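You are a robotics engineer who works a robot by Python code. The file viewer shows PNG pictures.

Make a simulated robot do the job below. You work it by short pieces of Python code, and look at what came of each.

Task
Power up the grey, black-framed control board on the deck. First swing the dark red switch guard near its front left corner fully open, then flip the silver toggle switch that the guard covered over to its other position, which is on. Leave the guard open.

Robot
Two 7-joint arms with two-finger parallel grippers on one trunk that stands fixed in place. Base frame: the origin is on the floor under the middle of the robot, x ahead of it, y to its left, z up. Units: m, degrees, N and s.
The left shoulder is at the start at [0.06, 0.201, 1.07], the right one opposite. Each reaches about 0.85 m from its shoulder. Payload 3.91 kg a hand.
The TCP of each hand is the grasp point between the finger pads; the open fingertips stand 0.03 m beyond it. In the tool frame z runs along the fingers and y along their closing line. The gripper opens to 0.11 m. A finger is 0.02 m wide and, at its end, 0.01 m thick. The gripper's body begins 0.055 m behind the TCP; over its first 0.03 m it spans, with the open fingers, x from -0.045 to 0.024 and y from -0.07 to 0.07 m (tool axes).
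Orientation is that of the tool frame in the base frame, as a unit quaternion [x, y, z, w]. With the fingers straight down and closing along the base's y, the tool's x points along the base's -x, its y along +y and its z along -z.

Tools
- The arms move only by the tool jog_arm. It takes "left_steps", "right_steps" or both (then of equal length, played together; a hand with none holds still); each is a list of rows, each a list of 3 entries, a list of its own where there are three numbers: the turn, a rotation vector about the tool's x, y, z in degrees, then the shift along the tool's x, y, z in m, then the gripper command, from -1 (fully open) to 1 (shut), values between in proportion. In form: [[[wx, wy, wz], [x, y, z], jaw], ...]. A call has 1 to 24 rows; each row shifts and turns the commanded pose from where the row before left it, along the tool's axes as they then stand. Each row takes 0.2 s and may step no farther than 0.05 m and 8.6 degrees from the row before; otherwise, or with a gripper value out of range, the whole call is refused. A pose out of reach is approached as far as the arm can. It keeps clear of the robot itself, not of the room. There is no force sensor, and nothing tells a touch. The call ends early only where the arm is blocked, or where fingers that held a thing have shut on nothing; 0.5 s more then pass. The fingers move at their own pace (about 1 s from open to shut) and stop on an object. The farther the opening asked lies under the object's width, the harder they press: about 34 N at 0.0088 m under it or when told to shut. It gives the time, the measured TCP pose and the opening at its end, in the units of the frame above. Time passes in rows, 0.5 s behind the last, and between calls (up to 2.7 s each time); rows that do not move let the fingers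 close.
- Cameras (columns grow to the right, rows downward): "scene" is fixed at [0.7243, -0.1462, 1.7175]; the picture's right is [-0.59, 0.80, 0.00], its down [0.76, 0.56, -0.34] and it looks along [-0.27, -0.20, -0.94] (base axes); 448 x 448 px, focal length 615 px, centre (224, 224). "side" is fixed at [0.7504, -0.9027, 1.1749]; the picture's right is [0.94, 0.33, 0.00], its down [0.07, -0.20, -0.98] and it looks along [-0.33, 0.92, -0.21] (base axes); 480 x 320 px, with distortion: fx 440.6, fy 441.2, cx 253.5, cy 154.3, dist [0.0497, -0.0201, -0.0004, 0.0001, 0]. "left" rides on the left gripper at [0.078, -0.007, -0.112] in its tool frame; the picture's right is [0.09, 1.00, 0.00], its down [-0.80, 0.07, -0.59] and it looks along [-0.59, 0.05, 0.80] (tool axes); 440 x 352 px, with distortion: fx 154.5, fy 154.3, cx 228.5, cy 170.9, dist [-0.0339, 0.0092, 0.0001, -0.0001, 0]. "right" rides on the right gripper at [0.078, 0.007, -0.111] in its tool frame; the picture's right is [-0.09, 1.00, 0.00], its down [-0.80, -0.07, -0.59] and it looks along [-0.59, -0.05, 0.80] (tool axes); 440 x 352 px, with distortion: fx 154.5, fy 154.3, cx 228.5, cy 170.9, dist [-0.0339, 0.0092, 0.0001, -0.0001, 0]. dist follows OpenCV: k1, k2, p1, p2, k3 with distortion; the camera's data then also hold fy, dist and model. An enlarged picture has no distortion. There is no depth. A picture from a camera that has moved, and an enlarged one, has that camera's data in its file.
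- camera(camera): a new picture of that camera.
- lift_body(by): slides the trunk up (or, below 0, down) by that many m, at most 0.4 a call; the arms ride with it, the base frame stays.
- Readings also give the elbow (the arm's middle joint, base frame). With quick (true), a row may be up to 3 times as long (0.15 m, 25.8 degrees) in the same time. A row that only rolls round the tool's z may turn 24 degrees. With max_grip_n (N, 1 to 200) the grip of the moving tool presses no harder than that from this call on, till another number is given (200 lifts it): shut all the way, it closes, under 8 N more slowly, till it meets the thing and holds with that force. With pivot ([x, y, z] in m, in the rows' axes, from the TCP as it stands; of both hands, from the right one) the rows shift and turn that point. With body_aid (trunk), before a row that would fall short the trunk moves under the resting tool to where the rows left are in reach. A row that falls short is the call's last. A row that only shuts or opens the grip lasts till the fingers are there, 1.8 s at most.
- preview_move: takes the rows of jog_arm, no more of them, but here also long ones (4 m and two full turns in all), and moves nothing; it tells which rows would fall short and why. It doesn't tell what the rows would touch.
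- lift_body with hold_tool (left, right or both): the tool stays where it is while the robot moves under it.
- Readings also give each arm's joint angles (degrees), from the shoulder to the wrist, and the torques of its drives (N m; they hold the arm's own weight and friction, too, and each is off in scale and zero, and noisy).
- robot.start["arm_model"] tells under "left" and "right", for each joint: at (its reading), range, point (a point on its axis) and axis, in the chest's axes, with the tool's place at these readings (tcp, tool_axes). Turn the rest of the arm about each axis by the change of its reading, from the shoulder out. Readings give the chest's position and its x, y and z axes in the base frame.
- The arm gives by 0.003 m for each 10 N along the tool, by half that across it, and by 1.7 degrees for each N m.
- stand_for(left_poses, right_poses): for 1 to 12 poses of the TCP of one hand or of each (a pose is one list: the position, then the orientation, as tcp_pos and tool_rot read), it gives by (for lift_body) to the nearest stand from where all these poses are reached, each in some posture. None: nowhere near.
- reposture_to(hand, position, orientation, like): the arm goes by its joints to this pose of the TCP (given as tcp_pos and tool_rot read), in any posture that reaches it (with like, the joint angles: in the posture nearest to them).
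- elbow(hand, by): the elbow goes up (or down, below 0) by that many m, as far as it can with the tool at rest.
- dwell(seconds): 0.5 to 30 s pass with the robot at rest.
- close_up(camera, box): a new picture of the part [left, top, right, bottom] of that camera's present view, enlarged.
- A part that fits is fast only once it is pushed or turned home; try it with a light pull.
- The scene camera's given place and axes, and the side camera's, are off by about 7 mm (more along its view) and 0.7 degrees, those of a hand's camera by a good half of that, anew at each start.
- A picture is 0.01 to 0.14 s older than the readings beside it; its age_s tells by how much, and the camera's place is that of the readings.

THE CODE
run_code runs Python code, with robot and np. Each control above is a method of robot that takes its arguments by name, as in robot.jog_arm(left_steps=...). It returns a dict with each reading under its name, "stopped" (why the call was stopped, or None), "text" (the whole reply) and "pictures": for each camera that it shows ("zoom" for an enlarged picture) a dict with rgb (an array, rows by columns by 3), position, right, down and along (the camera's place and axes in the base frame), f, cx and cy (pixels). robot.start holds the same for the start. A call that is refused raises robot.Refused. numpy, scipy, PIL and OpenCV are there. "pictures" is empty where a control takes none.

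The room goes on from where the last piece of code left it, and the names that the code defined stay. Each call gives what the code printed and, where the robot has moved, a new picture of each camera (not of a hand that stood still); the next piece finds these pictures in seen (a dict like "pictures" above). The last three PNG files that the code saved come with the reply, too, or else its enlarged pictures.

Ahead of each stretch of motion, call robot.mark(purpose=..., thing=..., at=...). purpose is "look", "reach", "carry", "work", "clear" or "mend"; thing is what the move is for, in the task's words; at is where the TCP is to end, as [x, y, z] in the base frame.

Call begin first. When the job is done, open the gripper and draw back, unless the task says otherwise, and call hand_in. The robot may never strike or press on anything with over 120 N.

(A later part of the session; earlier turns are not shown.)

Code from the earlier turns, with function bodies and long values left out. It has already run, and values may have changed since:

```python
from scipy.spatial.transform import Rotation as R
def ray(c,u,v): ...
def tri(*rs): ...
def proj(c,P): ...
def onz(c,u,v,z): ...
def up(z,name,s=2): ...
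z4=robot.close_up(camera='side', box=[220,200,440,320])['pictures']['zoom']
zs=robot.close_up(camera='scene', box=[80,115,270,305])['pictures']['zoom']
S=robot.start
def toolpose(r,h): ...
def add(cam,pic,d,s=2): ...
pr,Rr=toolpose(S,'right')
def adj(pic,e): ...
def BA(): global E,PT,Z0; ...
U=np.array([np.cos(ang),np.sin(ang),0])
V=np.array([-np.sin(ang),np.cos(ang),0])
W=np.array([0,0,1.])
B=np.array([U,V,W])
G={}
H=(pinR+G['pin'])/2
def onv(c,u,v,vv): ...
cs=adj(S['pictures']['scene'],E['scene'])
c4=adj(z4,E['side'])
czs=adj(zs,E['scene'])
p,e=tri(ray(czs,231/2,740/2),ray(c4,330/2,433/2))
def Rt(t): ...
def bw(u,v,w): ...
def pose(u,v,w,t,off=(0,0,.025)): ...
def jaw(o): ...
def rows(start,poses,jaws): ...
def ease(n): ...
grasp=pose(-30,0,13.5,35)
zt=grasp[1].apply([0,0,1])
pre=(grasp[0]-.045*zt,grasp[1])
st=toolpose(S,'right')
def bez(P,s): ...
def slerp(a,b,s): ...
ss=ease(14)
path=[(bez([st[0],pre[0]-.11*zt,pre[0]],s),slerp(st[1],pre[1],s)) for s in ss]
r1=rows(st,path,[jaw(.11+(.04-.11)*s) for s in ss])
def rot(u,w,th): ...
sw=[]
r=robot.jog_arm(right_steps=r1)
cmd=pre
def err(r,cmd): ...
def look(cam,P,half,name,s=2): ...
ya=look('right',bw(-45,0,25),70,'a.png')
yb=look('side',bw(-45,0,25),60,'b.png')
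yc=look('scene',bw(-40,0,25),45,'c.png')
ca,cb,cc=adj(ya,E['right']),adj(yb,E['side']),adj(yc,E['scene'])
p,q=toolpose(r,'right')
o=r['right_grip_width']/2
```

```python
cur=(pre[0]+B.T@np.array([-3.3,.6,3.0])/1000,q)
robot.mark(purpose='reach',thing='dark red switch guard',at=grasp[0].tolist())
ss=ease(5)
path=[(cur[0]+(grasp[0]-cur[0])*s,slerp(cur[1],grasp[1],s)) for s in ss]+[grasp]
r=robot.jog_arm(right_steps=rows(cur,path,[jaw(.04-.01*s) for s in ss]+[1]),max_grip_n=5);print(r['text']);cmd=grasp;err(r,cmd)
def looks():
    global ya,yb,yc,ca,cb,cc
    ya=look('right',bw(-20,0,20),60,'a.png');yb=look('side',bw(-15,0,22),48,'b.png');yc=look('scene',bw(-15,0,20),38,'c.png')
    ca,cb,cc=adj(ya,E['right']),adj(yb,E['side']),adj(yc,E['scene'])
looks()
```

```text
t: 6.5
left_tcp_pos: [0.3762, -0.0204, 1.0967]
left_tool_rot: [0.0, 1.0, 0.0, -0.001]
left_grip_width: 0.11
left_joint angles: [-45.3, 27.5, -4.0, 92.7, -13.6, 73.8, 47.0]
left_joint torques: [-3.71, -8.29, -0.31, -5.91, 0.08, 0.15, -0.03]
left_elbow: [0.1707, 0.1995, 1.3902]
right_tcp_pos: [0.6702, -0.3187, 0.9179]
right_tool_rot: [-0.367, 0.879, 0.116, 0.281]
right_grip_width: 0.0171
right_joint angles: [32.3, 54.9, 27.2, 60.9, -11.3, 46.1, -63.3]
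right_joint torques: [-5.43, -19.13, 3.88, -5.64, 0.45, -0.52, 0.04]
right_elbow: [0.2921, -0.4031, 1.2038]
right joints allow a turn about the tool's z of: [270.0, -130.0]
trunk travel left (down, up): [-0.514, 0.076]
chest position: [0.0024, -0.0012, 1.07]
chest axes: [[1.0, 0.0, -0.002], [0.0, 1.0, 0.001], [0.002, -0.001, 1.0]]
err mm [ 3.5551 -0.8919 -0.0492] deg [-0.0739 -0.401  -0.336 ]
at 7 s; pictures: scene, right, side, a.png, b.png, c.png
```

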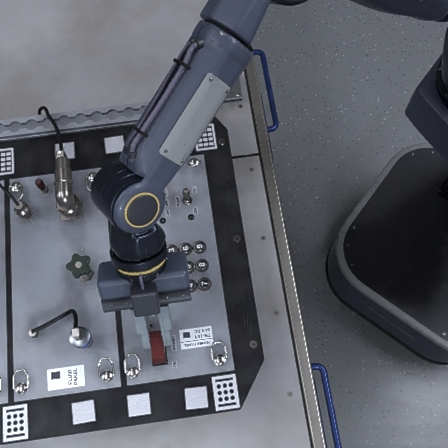

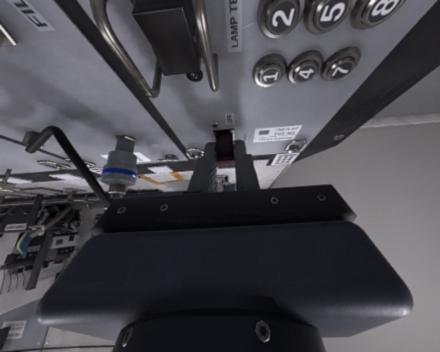

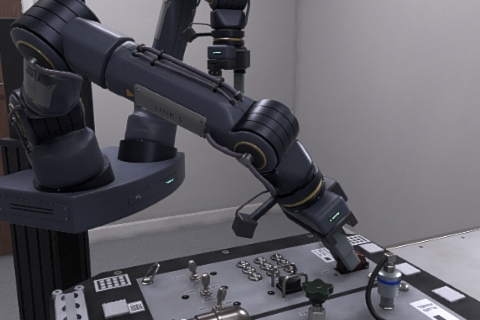

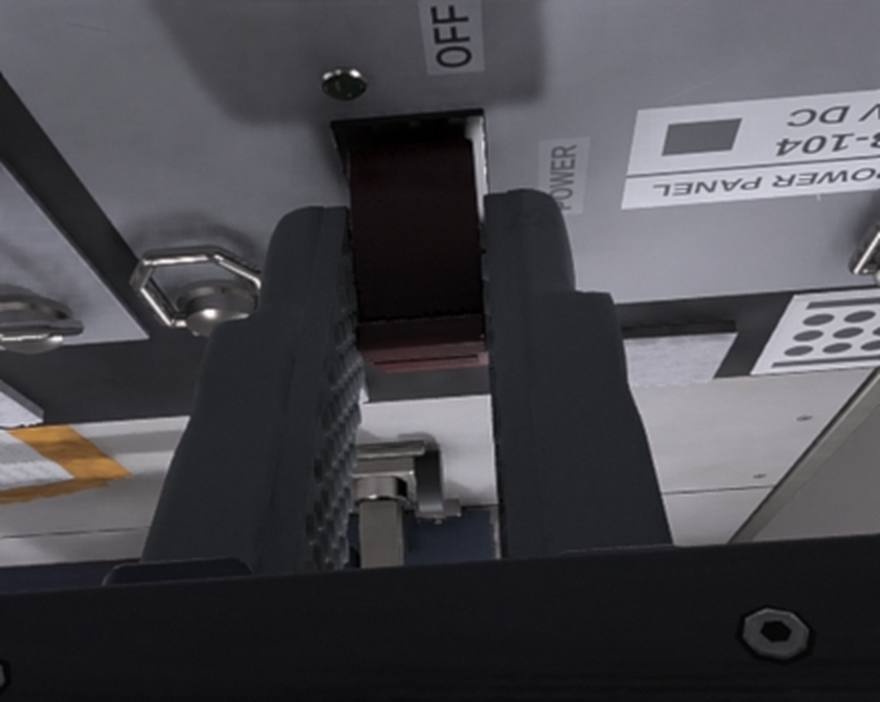

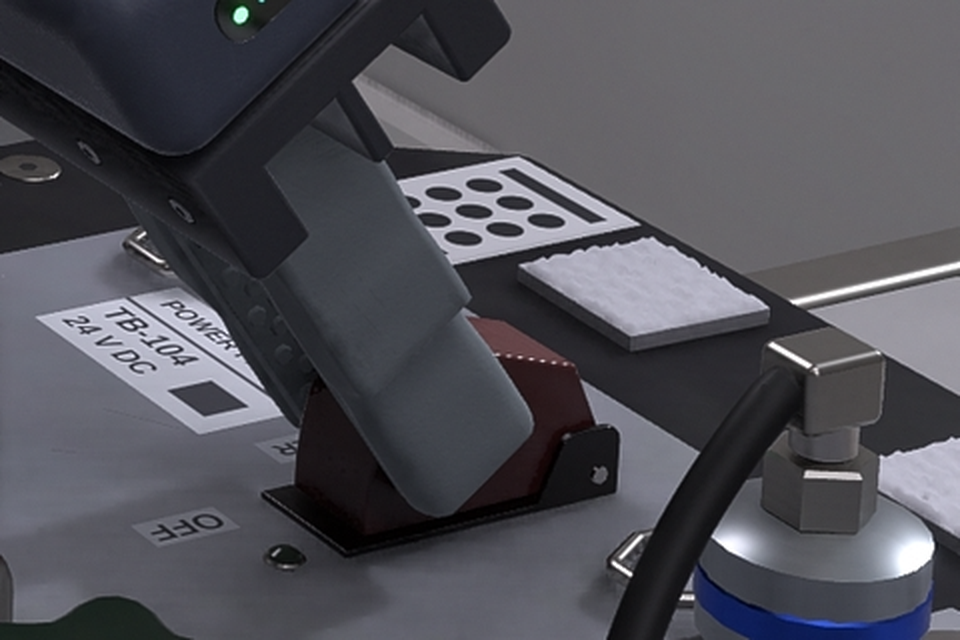

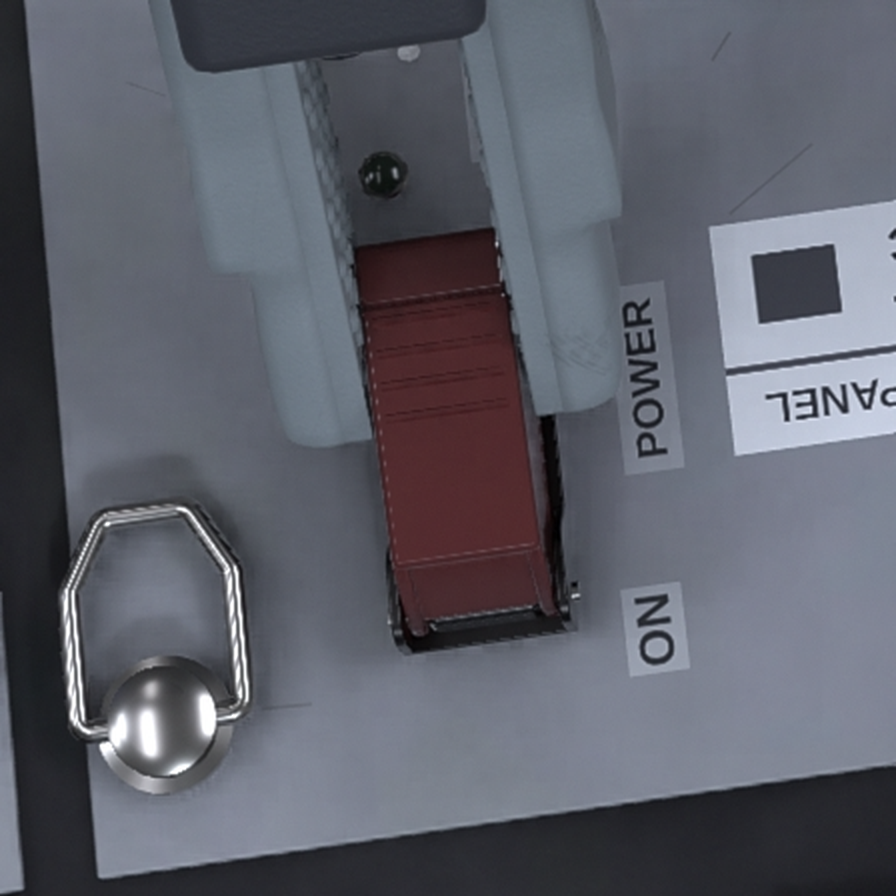

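```python
print('tip fwd corner',B@(onz(cc,(372+535)/4,(440+416)/4,H[2]+.0155)-H)*1000,'planned',B@(grasp[0]+grasp[1].apply([-.01,0,.03])-H)*1000)
pv=(-33,16.5);off=grasp[1].inv().apply(bw(pv[0],0,pv[1])-grasp[0]);print(off)
def swing(th):
    u,w=rot(*pv,th);return pose(u,0,w,35-20*th/100,off)
path=[swing(80*s) for s in ease(12)]
robot.mark(purpose='work',thing='dark red switch guard',at=path[-1][0].tolist())
r=robot.jog_arm(right_steps=rows(cmd,path,1),max_grip_n=5);print(r['text']);cmd=path[-1];err(r,cmd)
looks()
```

```text
tip fwd corner [-17.9494  -0.0875  15.5   ] planned [-18.9406   0.      15.14  ]
[ 0.0007 -0.      0.0208]
t: 9.2
left_tcp_pos: [0.3762, -0.0203, 1.0967]
left_tool_rot: [0.0, 1.0, 0.0, -0.001]
left_grip_width: 0.11
left_joint angles: [-45.3, 27.5, -4.0, 92.8, -13.6, 73.8, 47.0]
left_joint torques: [-3.52, -8.79, -0.33, -5.7, 0.11, 0.13, -0.07]
left_elbow: [0.1707, 0.1995, 1.3902]
right_tcp_pos: [0.7004, -0.2859, 0.9389]
right_tool_rot: [-0.379, 0.909, 0.064, 0.163]
right_grip_width: 0.0001
right_joint angles: [15.9, 60.2, 16.5, 42.9, -19.5, 63.5, -50.8]
right_joint torques: [-6.8, -21.07, 2.34, -5.88, 0.24, -0.48, 0.13]
right_elbow: [0.3413, -0.3342, 1.2036]
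right joints allow a turn about the tool's z of: [240.0, -130.0]
trunk travel left (down, up): [-0.514, 0.076]
chest position: [0.0026, -0.001, 1.07]
chest axes: [[1.0, 0.0, -0.0023], [0.0, 1.0, 0.0008], [0.0023, -0.0008, 1.0]]
stopped in row 11 (right hand): the held thing left the tool; the commanded pose is now the measured one
err mm [-0.6744  0.975  -0.3615] deg [ 0.3115 -1.1614 -0.3548]
at 9 s; pictures: scene, right, side, a.png, b.png, c.png
```

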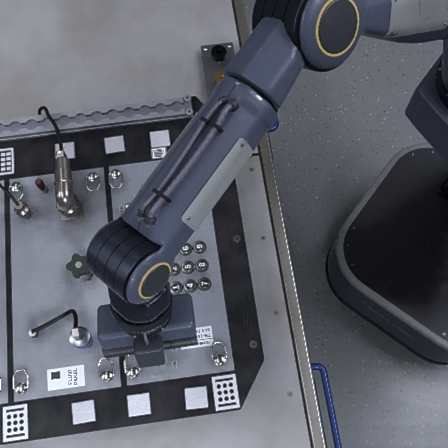

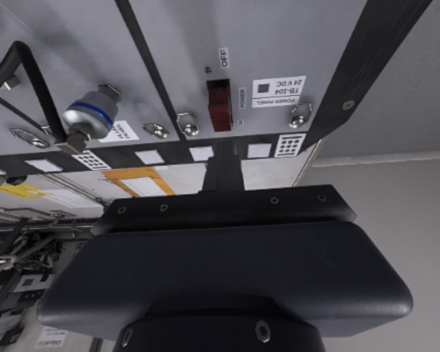

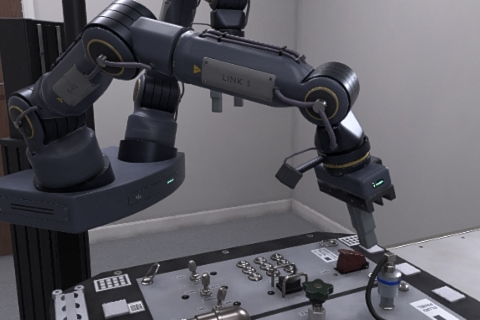

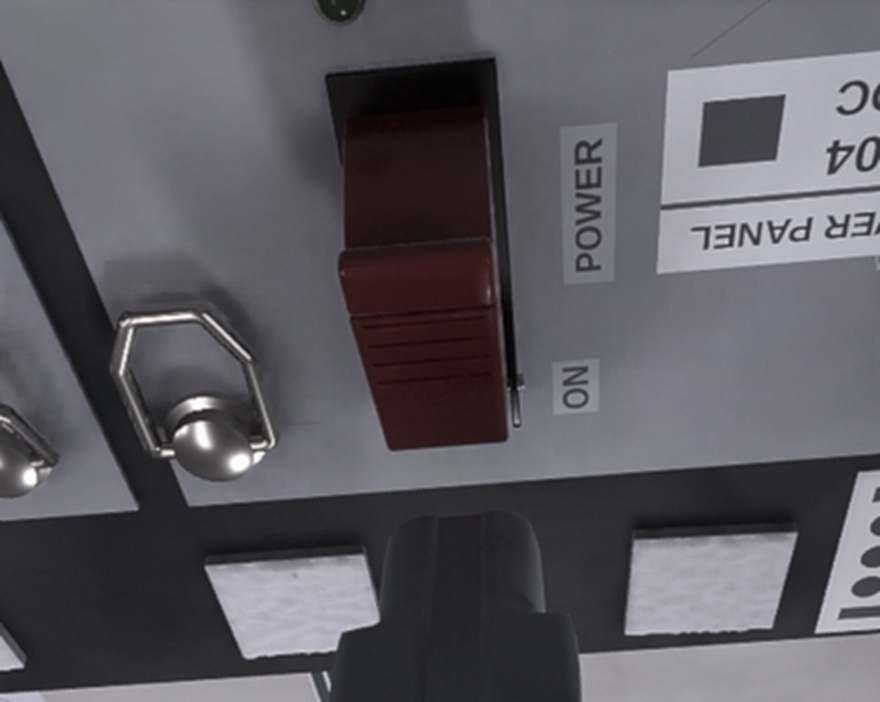

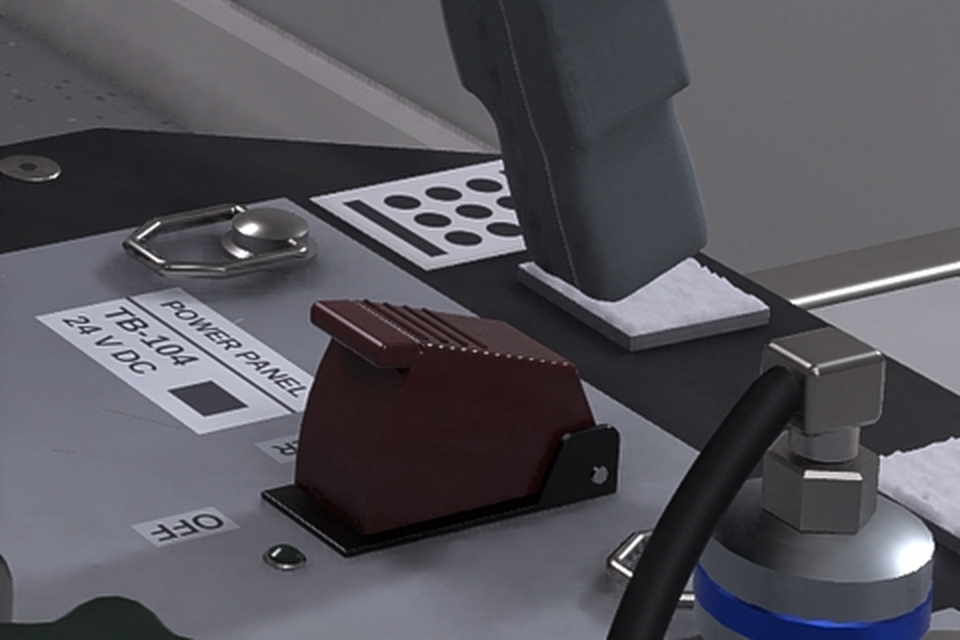

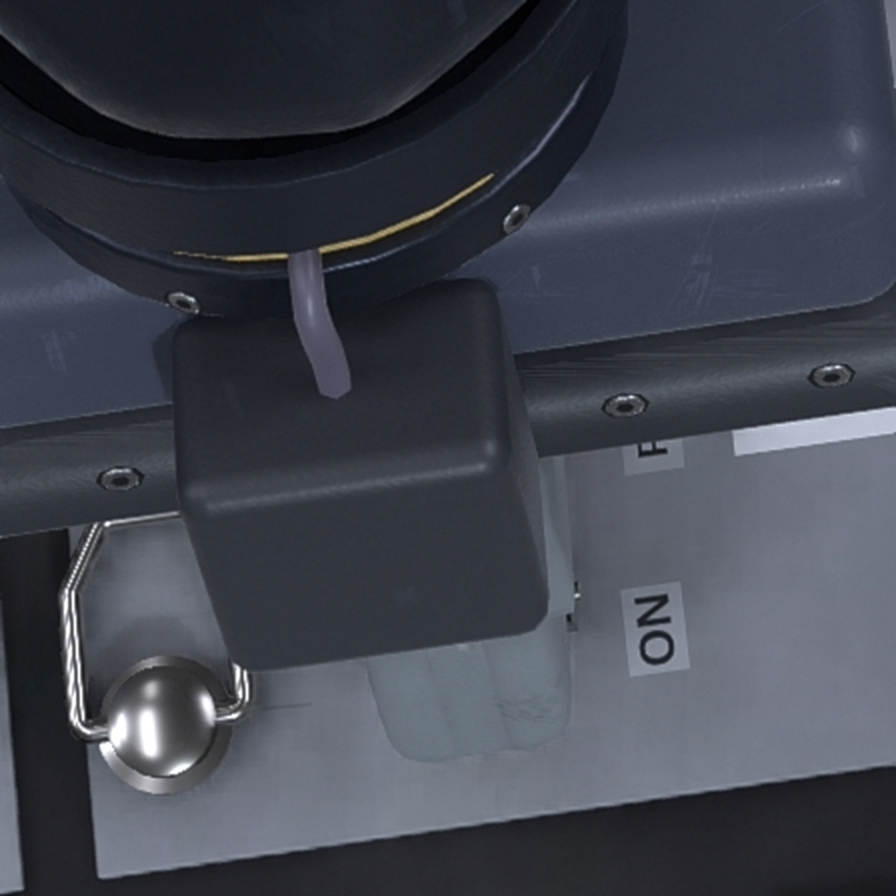

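```python
p,q=toolpose(r,'right')
P,e=tri(ray(ca,460/2,514/2),ray(cb,574/2,286/2));print('rear corner seen',B@(P-H)*1000,e,'reading',B@(p+q.apply([.01,0,.03])-H)*1000,'cmd',B@(cmd[0]+cmd[1].apply([.01,0,.03])-H)*1000)
F=p+q.apply([-.01,0,.03]);print('fwd corner seen',B@(onz(cc,470/2,758/2,F[2])-H)*1000,'reading',B@(F-H)*1000)
print('lip in hand cam',proj(ca,G['lipL'])*2,proj(ca,G['lipR'])*2,proj(ca,G['baseFR'])*2, 'rear corner',proj(ca,p+q.apply([.01,0,.03]))*2)
for t in (10,5,0):
    u,w=rot(-33,15,100);print(t,robot.preview_move(right_steps=rows((p,q),[pose(u,0,w,t,(0,0,.021))],1))['text'])
```

```text
rear corner seen [ 2.4034 -0.0974 24.512 ] [np.float64(0.0003886197015007247), np.float64(0.0003886197015006143)] reading [ 4.7154  0.7514 23.322 ] cmd [ 4.7485  0.     23.6699]
fwd corner seen [20.69   -0.5847 30.2148] reading [23.4897  0.8763 30.2148]
lip in hand cam [346.4925 252.1518] [503.4631 237.5095] [507.9941  43.8623] rear corner [467.9619 516.4694]
10 every row is in reach
5 every row is in reach
0 right hand would fall short: row 1 (row 1: joint 4 at its end (1 is at the shoulder); short by 0.003 m and 3.0 degrees; no clear posture reaches the last pose from here; it does with the tool turned by [-21.0, -21.0, 0.0] degrees about the base axes; with body_aid the robot looks for a place from which the rows are in reach)
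at 9 s; pictures: scene, side
```

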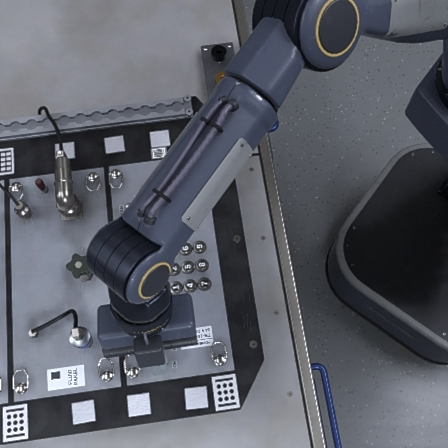

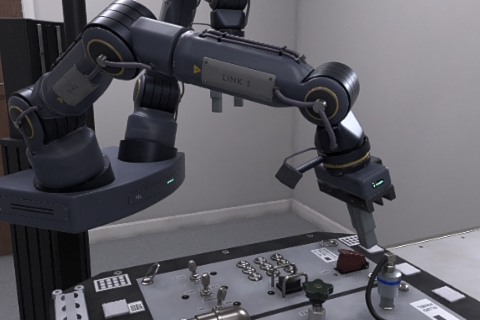

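```python
cur=(p+B.T@np.array([-2.4,-.9,.8])/1000,q)
grasp=pose(-30.5,0,11,38)
robot.mark(purpose='mend',thing='dark red switch guard',at=grasp[0].tolist())
o25=np.array([0,0,.025]);P0=cur[0]+q.apply(o25)
path=[]
for s in ease(10):
    rr=slerp(q,grasp[1],s);path.append((bez([P0,bw(-25,0,44),bw(-30.5,0,11)],s)-rr.apply(o25),rr))
r=robot.jog_arm(right_steps=rows(cur,path,jaw(.032)),max_grip_n=25);print(r['text']);cmd=grasp;err(r,cmd)
looks()
```

```text
t: 11.7
left_tcp_pos: [0.3762, -0.0204, 1.0967]
left_tool_rot: [0.0, 1.0, 0.0, -0.001]
left_grip_width: 0.11
left_joint angles: [-45.3, 27.5, -4.0, 92.7, -13.6, 73.8, 47.0]
left_joint torques: [-3.37, -9.13, -0.25, -5.91, 0.07, 0.07, -0.06]
left_elbow: [0.1707, 0.1995, 1.3902]
right_tcp_pos: [0.6663, -0.3203, 0.915]
right_tool_rot: [-0.361, 0.873, 0.125, 0.303]
right_grip_width: 0.0321
right_joint angles: [34.8, 55.0, 29.2, 62.7, -9.3, 44.1, -66.2]
right_joint torques: [-6.21, -19.26, 4.04, -5.12, 0.51, -0.33, 0.08]
right_elbow: [0.2888, -0.4175, 1.1972]
right joints allow a turn about the tool's z of: [270.0, -130.0]
trunk travel left (down, up): [-0.514, 0.076]
chest position: [0.0024, -0.0013, 1.07]
chest axes: [[1.0, 0.0, -0.0021], [0.0, 1.0, 0.0011], [0.0021, -0.0011, 1.0]]
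err mm [1.2171 0.732  0.3293] deg [ 0.0491 -0.2694  0.0146]
at 12 s; pictures: scene, right, side, a.png, b.png, c.png
```

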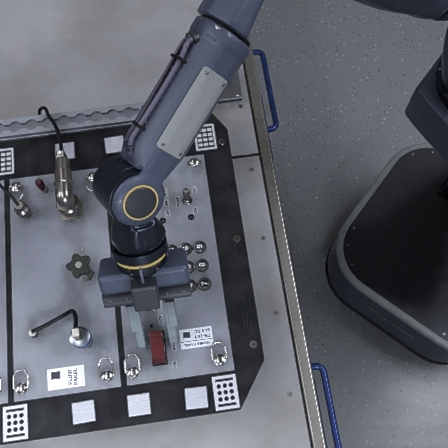

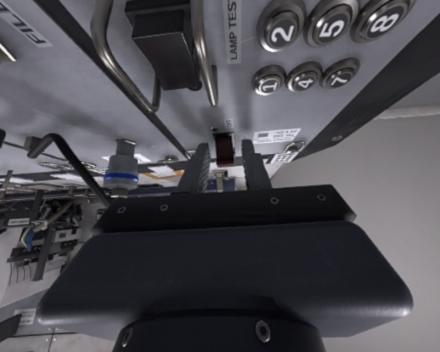

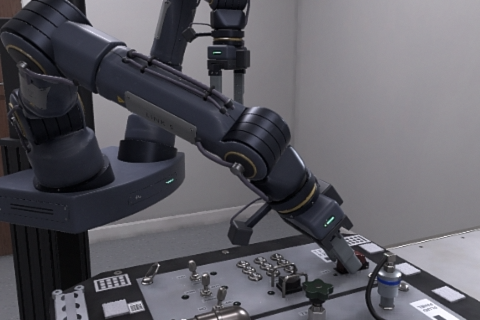

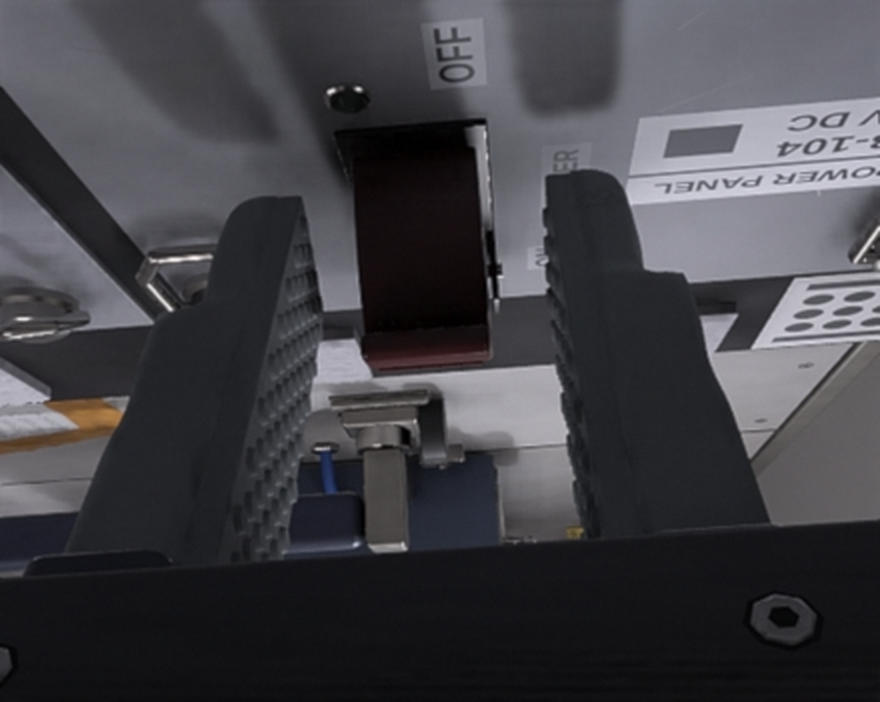

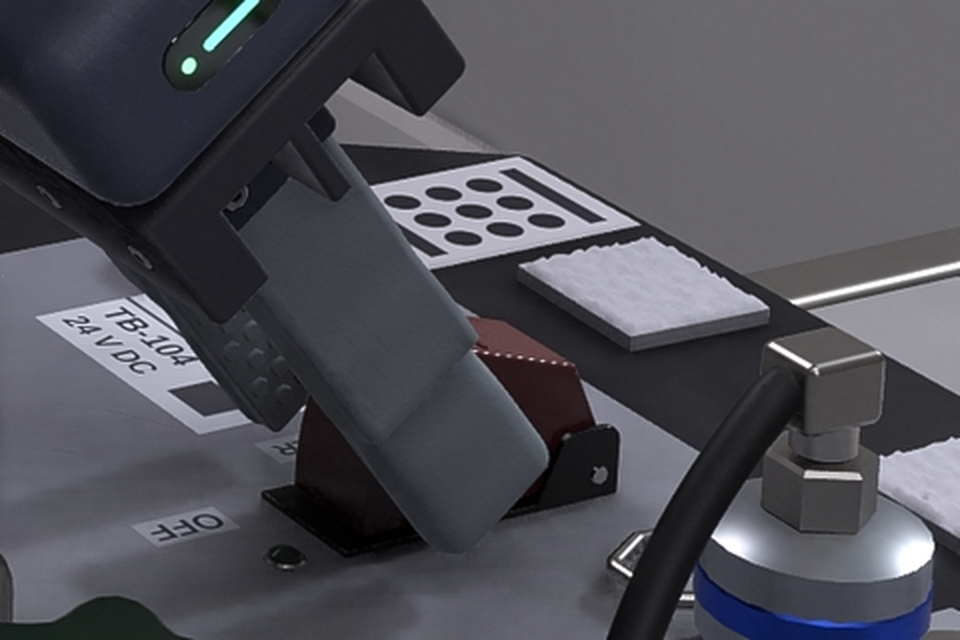

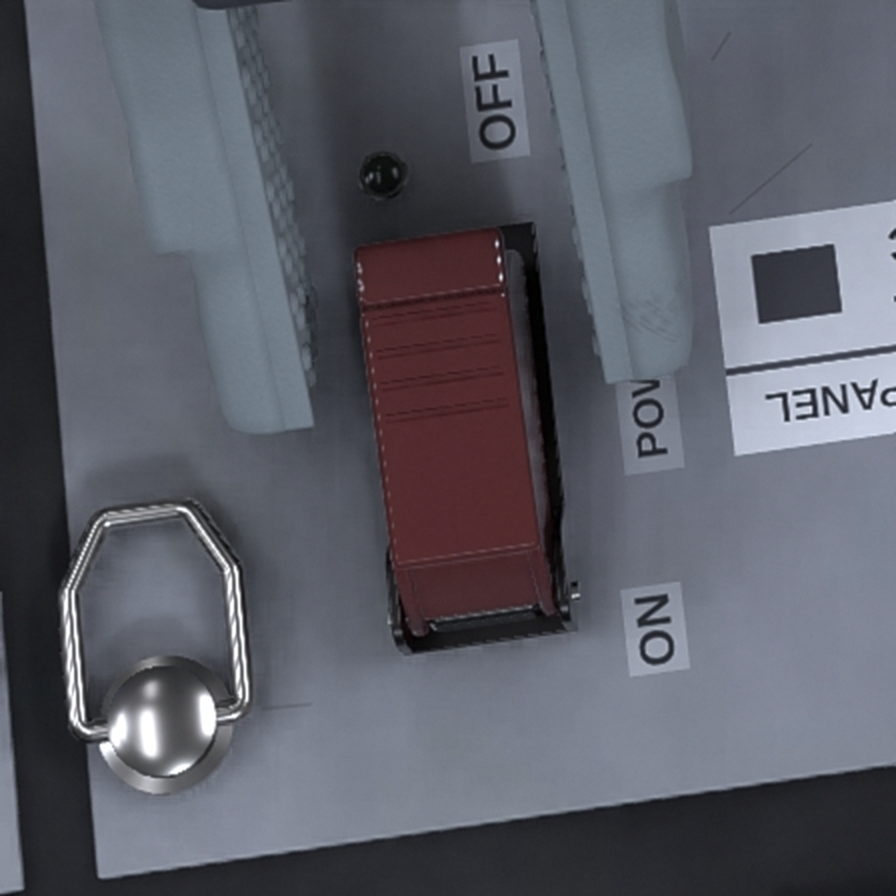

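```python
F=grasp[0]+grasp[1].apply([-.01,0,.03])
print('tip fwd corner',B@(onz(cc,(313+607)/4,(427+384)/4,F[2])-H)*1000,'planned',B@(F-H)*1000)
pv=(-34,16);off=grasp[1].inv().apply(bw(pv[0],0,pv[1])-grasp[0]);print(off)
def swing(th):
    u,w=rot(*pv,th);return pose(u,0,w,38-28*th/100,off)
path=[swing(35*s) for s in ease(7)]
robot.mark(purpose='work',thing='dark red switch guard',at=path[-1][0].tolist())
r=robot.jog_arm(right_steps=[[[0,0,0],[0,0,0],1]]+rows(cmd,path,1),max_grip_n=25);print(r['text']);cmd=path[-1];err(r,cmd)
looks()
```

```text
tip fwd corner [-20.7747   0.6947  13.2166] planned [-19.5416  -0.      13.2166]
[-0.0003  0.      0.0189]
t: 14.2
left_tcp_pos: [0.3762, -0.0205, 1.0968]
left_tool_rot: [0.0, 1.0, 0.0, -0.001]
left_grip_width: 0.11
left_joint angles: [-45.3, 27.4, -4.0, 92.8, -13.6, 73.8, 47.0]
left_joint torques: [-3.63, -8.13, -0.22, -6.04, 0.1, 0.1, -0.03]
left_elbow: [0.1707, 0.1995, 1.3902]
right_tcp_pos: [0.6793, -0.3103, 0.9317]
right_tool_rot: [-0.371, 0.897, 0.093, 0.222]
right_grip_width: 0.017
right_joint angles: [24.5, 55.0, 21.1, 54.8, -14.8, 53.7, -56.5]
right_joint torques: [-10.16, -19.93, 5.37, -4.73, 1.47, -0.76, 0.11]
right_elbow: [0.3109, -0.3735, 1.2113]
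right joints allow a turn about the tool's z of: [250.0, -130.0]
trunk travel left (down, up): [-0.514, 0.076]
chest position: [0.0024, -0.0016, 1.07]
chest axes: [[1.0, -0.0001, -0.0021], [0.0001, 1.0, 0.0014], [0.0021, -0.0014, 1.0]]
err mm [-0.5198 -1.379  -1.3883] deg [-0.1103  0.348   0.051 ]
at 14 s; pictures: scene, right, side, a.png, b.png, c.png
```

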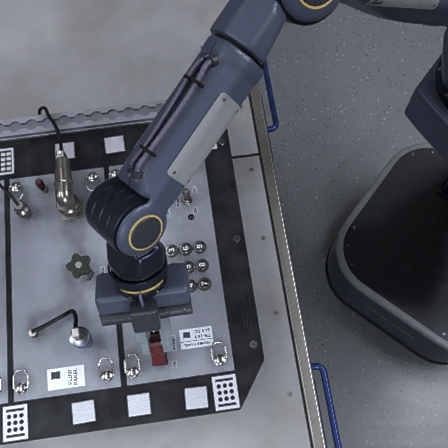

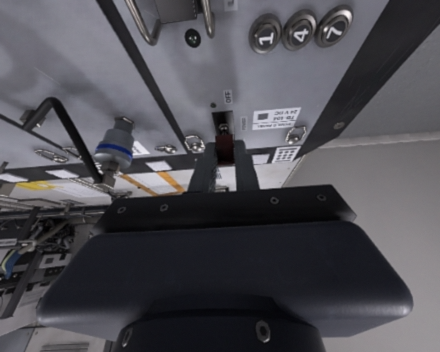

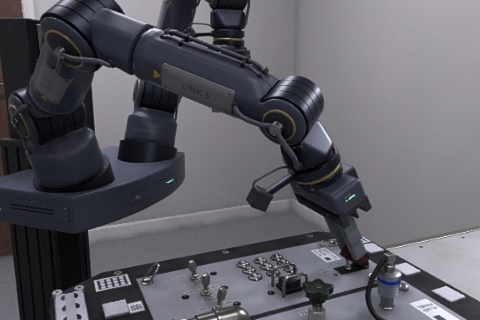

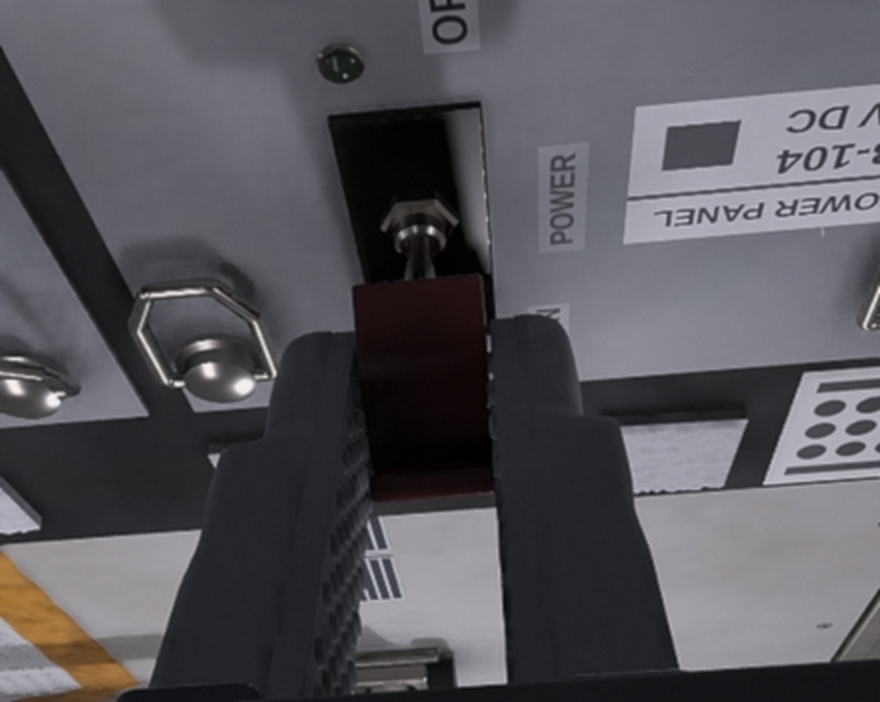

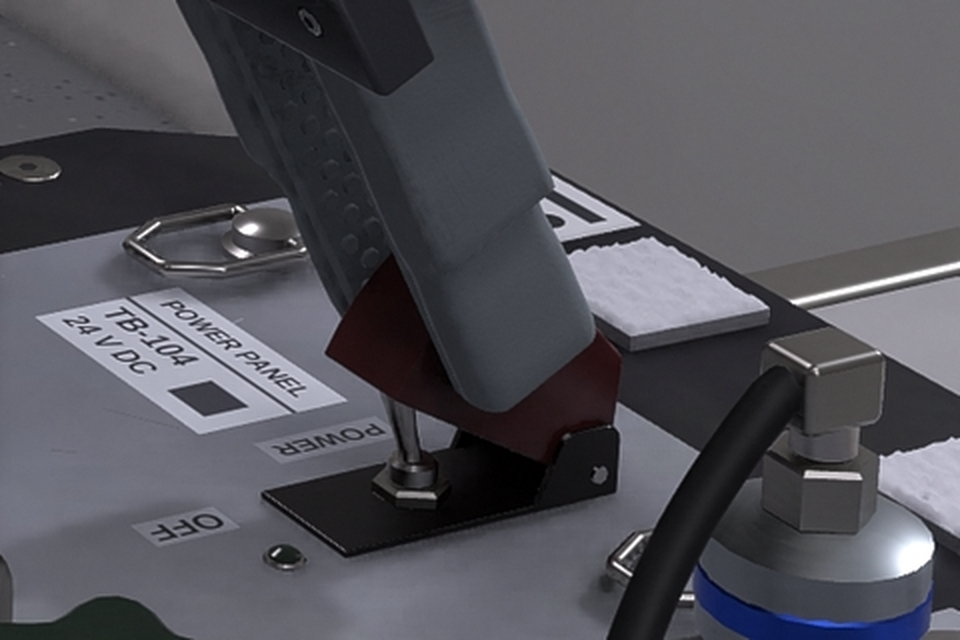

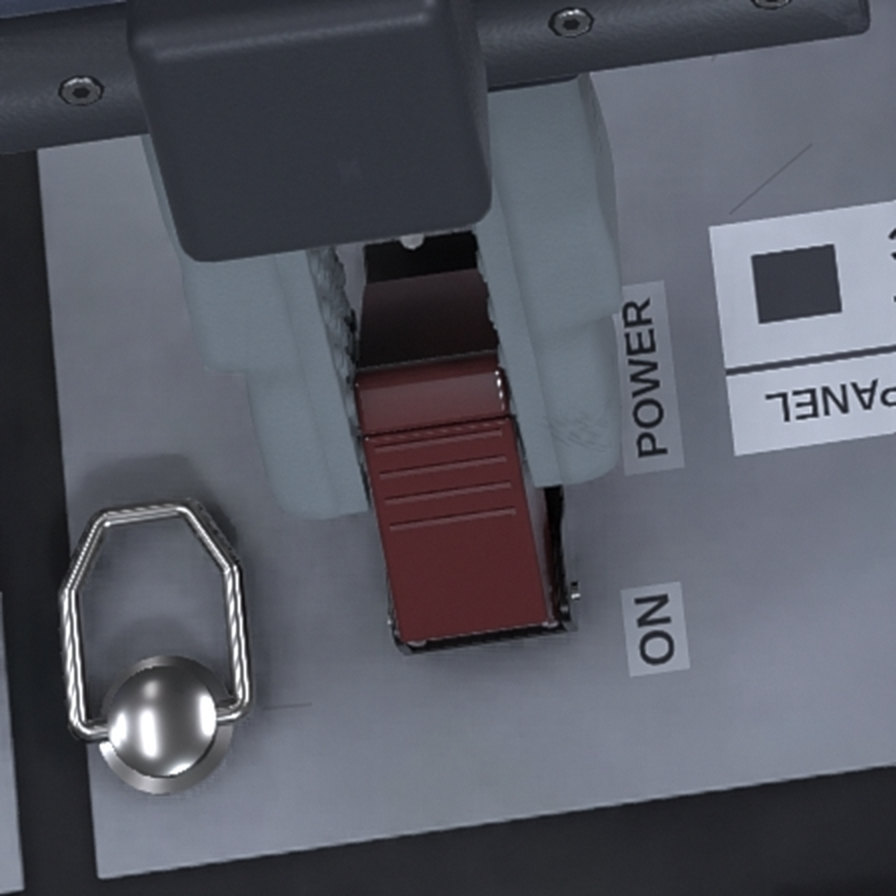

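```python
def gang(uv,vv=.0085):
    x=onv(cb,uv[0]/2,uv[1]/2,vv);print('corner',x,'r',np.hypot(x[0],x[2]),'angle',np.degrees(np.arctan2(x[2],-x[0]))+2.2)
gang((326,354))
print('toggle base',B@(tri(ray(cb,412/2,460/2),ray(ca,420/2,240/2))[0]-H)*1000)
def swing(th,v=-.8):
    u,w=rot(*pv,th);return pose(u+.7,v,w,38-28*th/100,off)
path=[swing(35+50*s) for s in ease(9)]
robot.mark(purpose='work',thing='dark red switch guard',at=path[-1][0].tolist())
r=robot.jog_arm(right_steps=rows(cmd,path,1));print(r['text']);cmd=path[-1];err(r,cmd)
looks()
```

```text
corner [-34.6977   8.5     17.2312] r 38.74069499112747 angle 28.609392161199867
toggle base [-26.2662  -1.7721   4.1067]
t: 16.6
left_tcp_pos: [0.3764, -0.0202, 1.0966]
left_tool_rot: [0.0, 1.0, 0.0, -0.001]
left_grip_width: 0.11
left_joint angles: [-45.3, 27.5, -4.0, 92.8, -13.6, 73.8, 47.0]
left_joint torques: [-4.04, -8.67, -0.1, -5.96, 0.11, 0.12, -0.06]
left_elbow: [0.1707, 0.1995, 1.3902]
right_tcp_pos: [0.7051, -0.2833, 0.9378]
right_tool_rot: [-0.38, 0.917, 0.047, 0.113]
right_grip_width: 0.017
right_joint angles: [11.6, 64.7, 13.1, 33.6, -21.5, 71.8, -49.0]
right_joint torques: [-7.13, -19.04, 2.41, -4.54, 0.72, -0.01, 0.05]
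right_elbow: [0.359, -0.3088, 1.1863]
right joints allow a turn about the tool's z of: [230.0, -130.0]
trunk travel left (down, up): [-0.514, 0.076]
chest position: [0.0028, -0.001, 1.07]
chest axes: [[1.0, 0.0001, -0.0024], [-0.0001, 1.0, 0.0008], [0.0024, -0.0008, 1.0]]
err mm [0.1973 0.2934 0.3155] deg [-0.0315  0.1424 -0.0504]
at 17 s; pictures: scene, right, side, a.png, b.png, c.png
```

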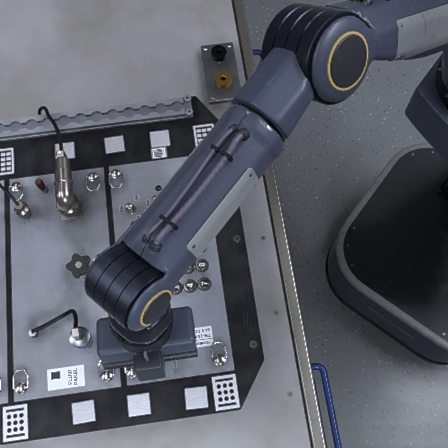

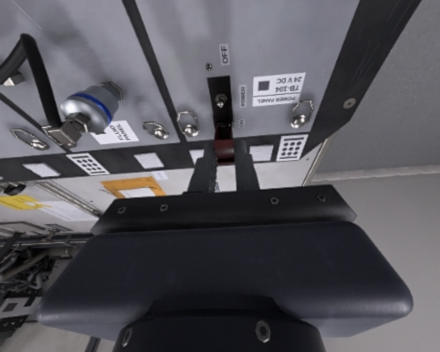

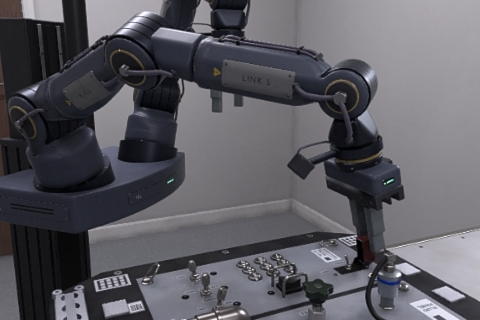

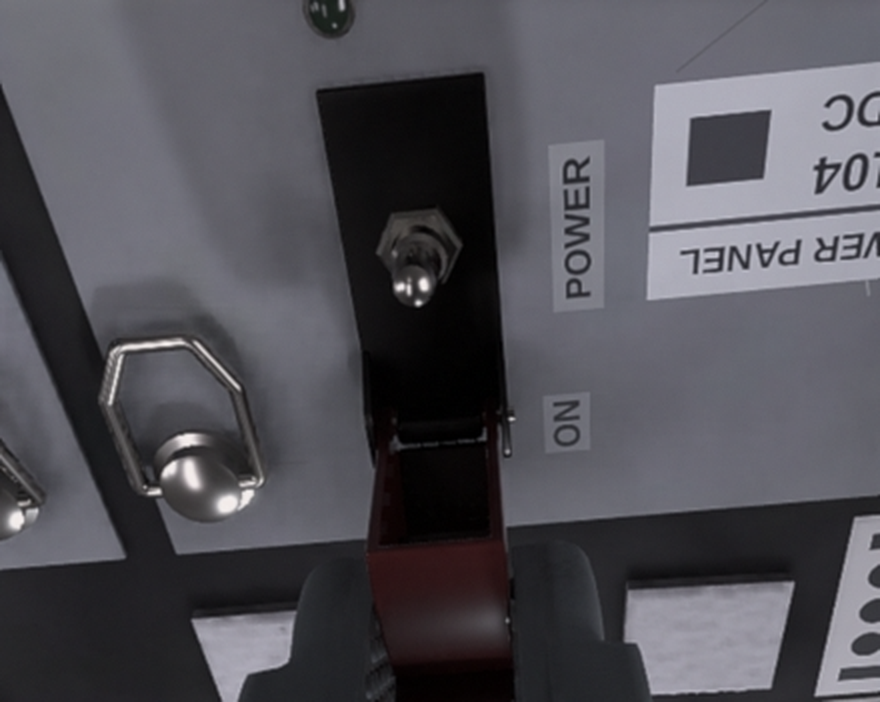

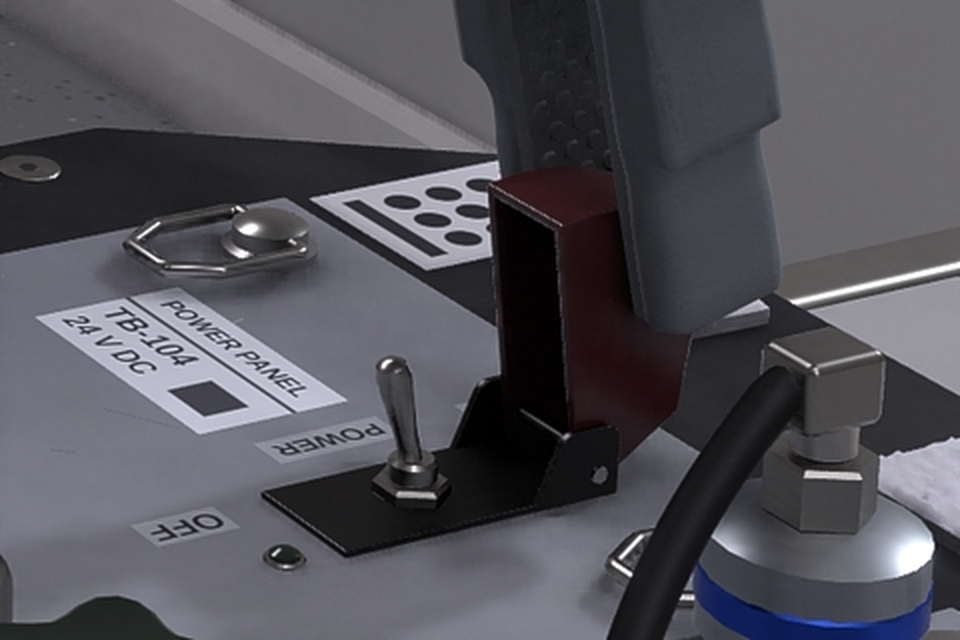

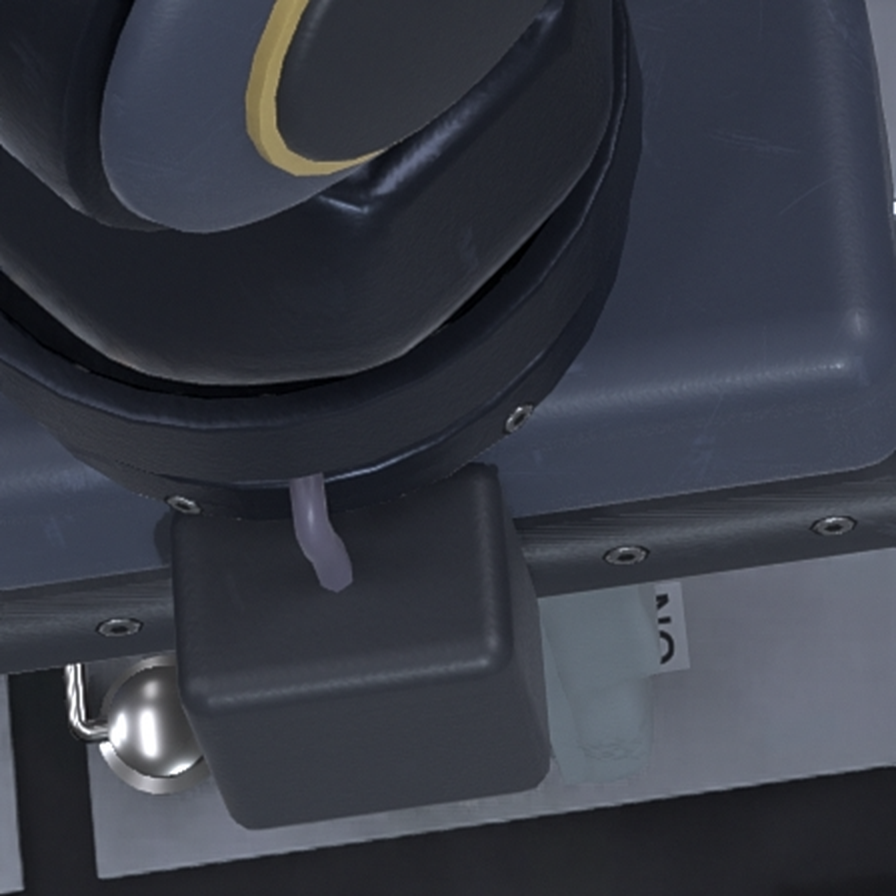

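```python
gang((490,184));gang((560,224),-.0085)
print('toggle tip',onv(cb,393/2,370/2,0),'top',onv(cb,391/2,356/2,0),'base',onv(cb,412/2,460/2,0))
path=[swing(85+17*s) for s in ease(5)]
robot.mark(purpose='work',thing='dark red switch guard',at=path[-1][0].tolist())
r=robot.jog_arm(right_steps=rows(cmd,path,1),max_grip_n=12);print(r['text']);cmd=path[-1];err(r,cmd)
looks()
```

```text
corner [-7.1273  8.5    38.2791] r 38.93696048784598 angle 81.6526901648918
corner [-8.243  -8.5    38.9834] r 39.84540442426186 angle 80.2607247349601
toggle tip [-29.3595   0.      17.3551] top [-29.839   -0.      19.5808] base [-25.1643   0.       2.7082]
t: 17.9
left_tcp_pos: [0.3762, -0.02, 1.0967]
left_tool_rot: [0.0, 1.0, 0.0, -0.001]
left_grip_width: 0.11
left_joint angles: [-45.2, 27.6, -4.0, 92.7, -13.6, 73.8, 46.9]
left_joint torques: [-3.81, -8.45, -0.21, -6.0, 0.12, 0.14, -0.05]
left_elbow: [0.1707, 0.1995, 1.3902]
right_tcp_pos: [0.7133, -0.276, 0.9353]
right_tool_rot: [-0.382, 0.921, 0.03, 0.074]
right_grip_width: 0.0167
right_joint angles: [8.1, 71.2, 10.9, 21.3, -23.4, 80.3, -49.0]
right_joint torques: [-9.6, -18.2, 2.25, -6.02, 1.12, -1.37, 0.03]
right_elbow: [0.3771, -0.2824, 1.1563]
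right joints allow a turn about the tool's z of: [220.0, -120.0]
trunk travel left (down, up): [-0.514, 0.076]
chest position: [0.0014, -0.0003, 1.0693]
chest axes: [[1.0, -0.0002, -0.0015], [0.0002, 1.0, 0.0008], [0.0015, -0.0008, 1.0]]
err mm [-0.1171 -0.336   2.8026] deg [ 0.0584  0.2828 -0.0955]
at 18 s; pictures: scene, right, side, a.png, b.png, c.png
```

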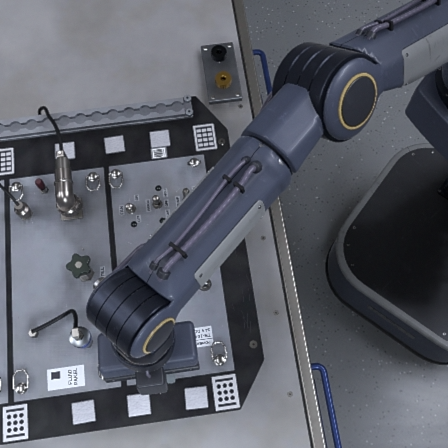

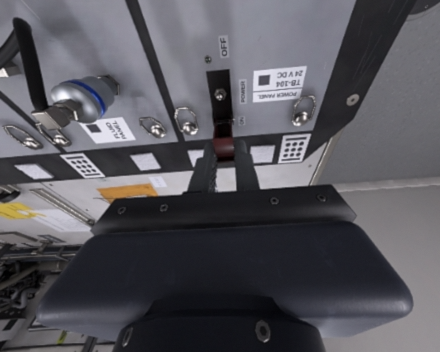

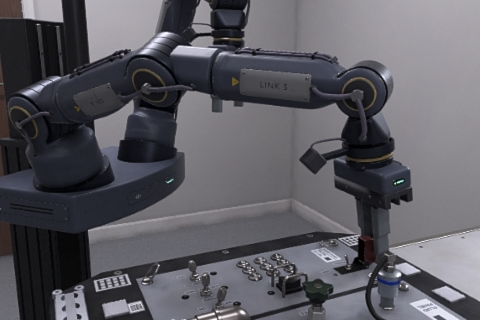

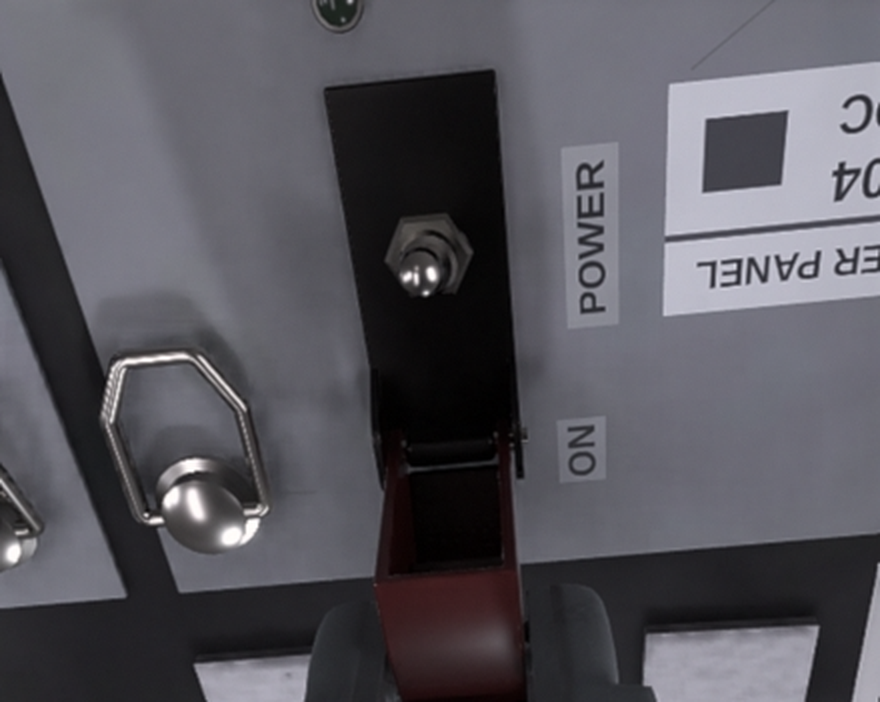

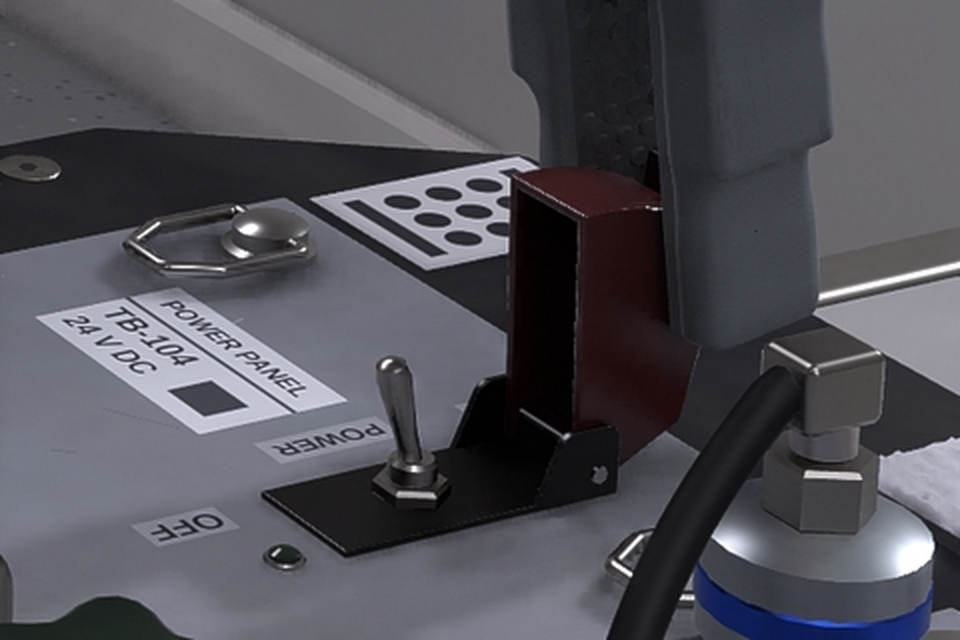

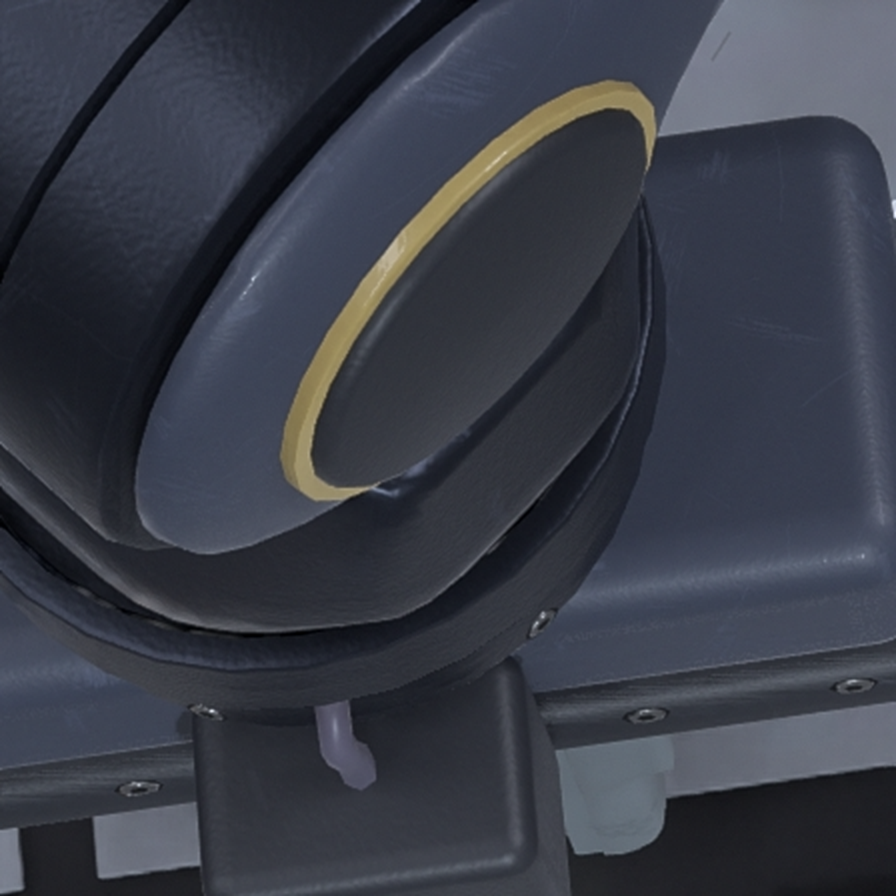

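```python
gang((512,176));gang((582,217),-.0085)
oc=np.array([-.01,0,.03]);dl=np.array([1.2,-.7,-.7])
def cpose(u,w,t=22,v=0): return pose(u+dl[0],v+dl[1],w+dl[2],t,oc)
robot.mark(purpose='clear',thing='dark red switch guard',at=cmd[0].tolist())
r=robot.jog_arm(right_steps=[[[0,0,0],[0,0,0],jaw(.034)]],max_grip_n=25);print(r['right_grip_width'],r['stopped']);err(r,cmd)
looks()
```

```text
corner [-3.2251  8.5    38.8292] r 38.96294420009455 angle 87.45202785799559
corner [-4.3947 -8.5    39.3476] r 39.59224359659917 angle 85.82713274493008
0.0337 None
err mm [ 2.8519  0.9387 -0.5974] deg [ 0.0184 -0.2353 -0.1363]
at 19 s; pictures: scene, right, side, a.png, b.png, c.png
```

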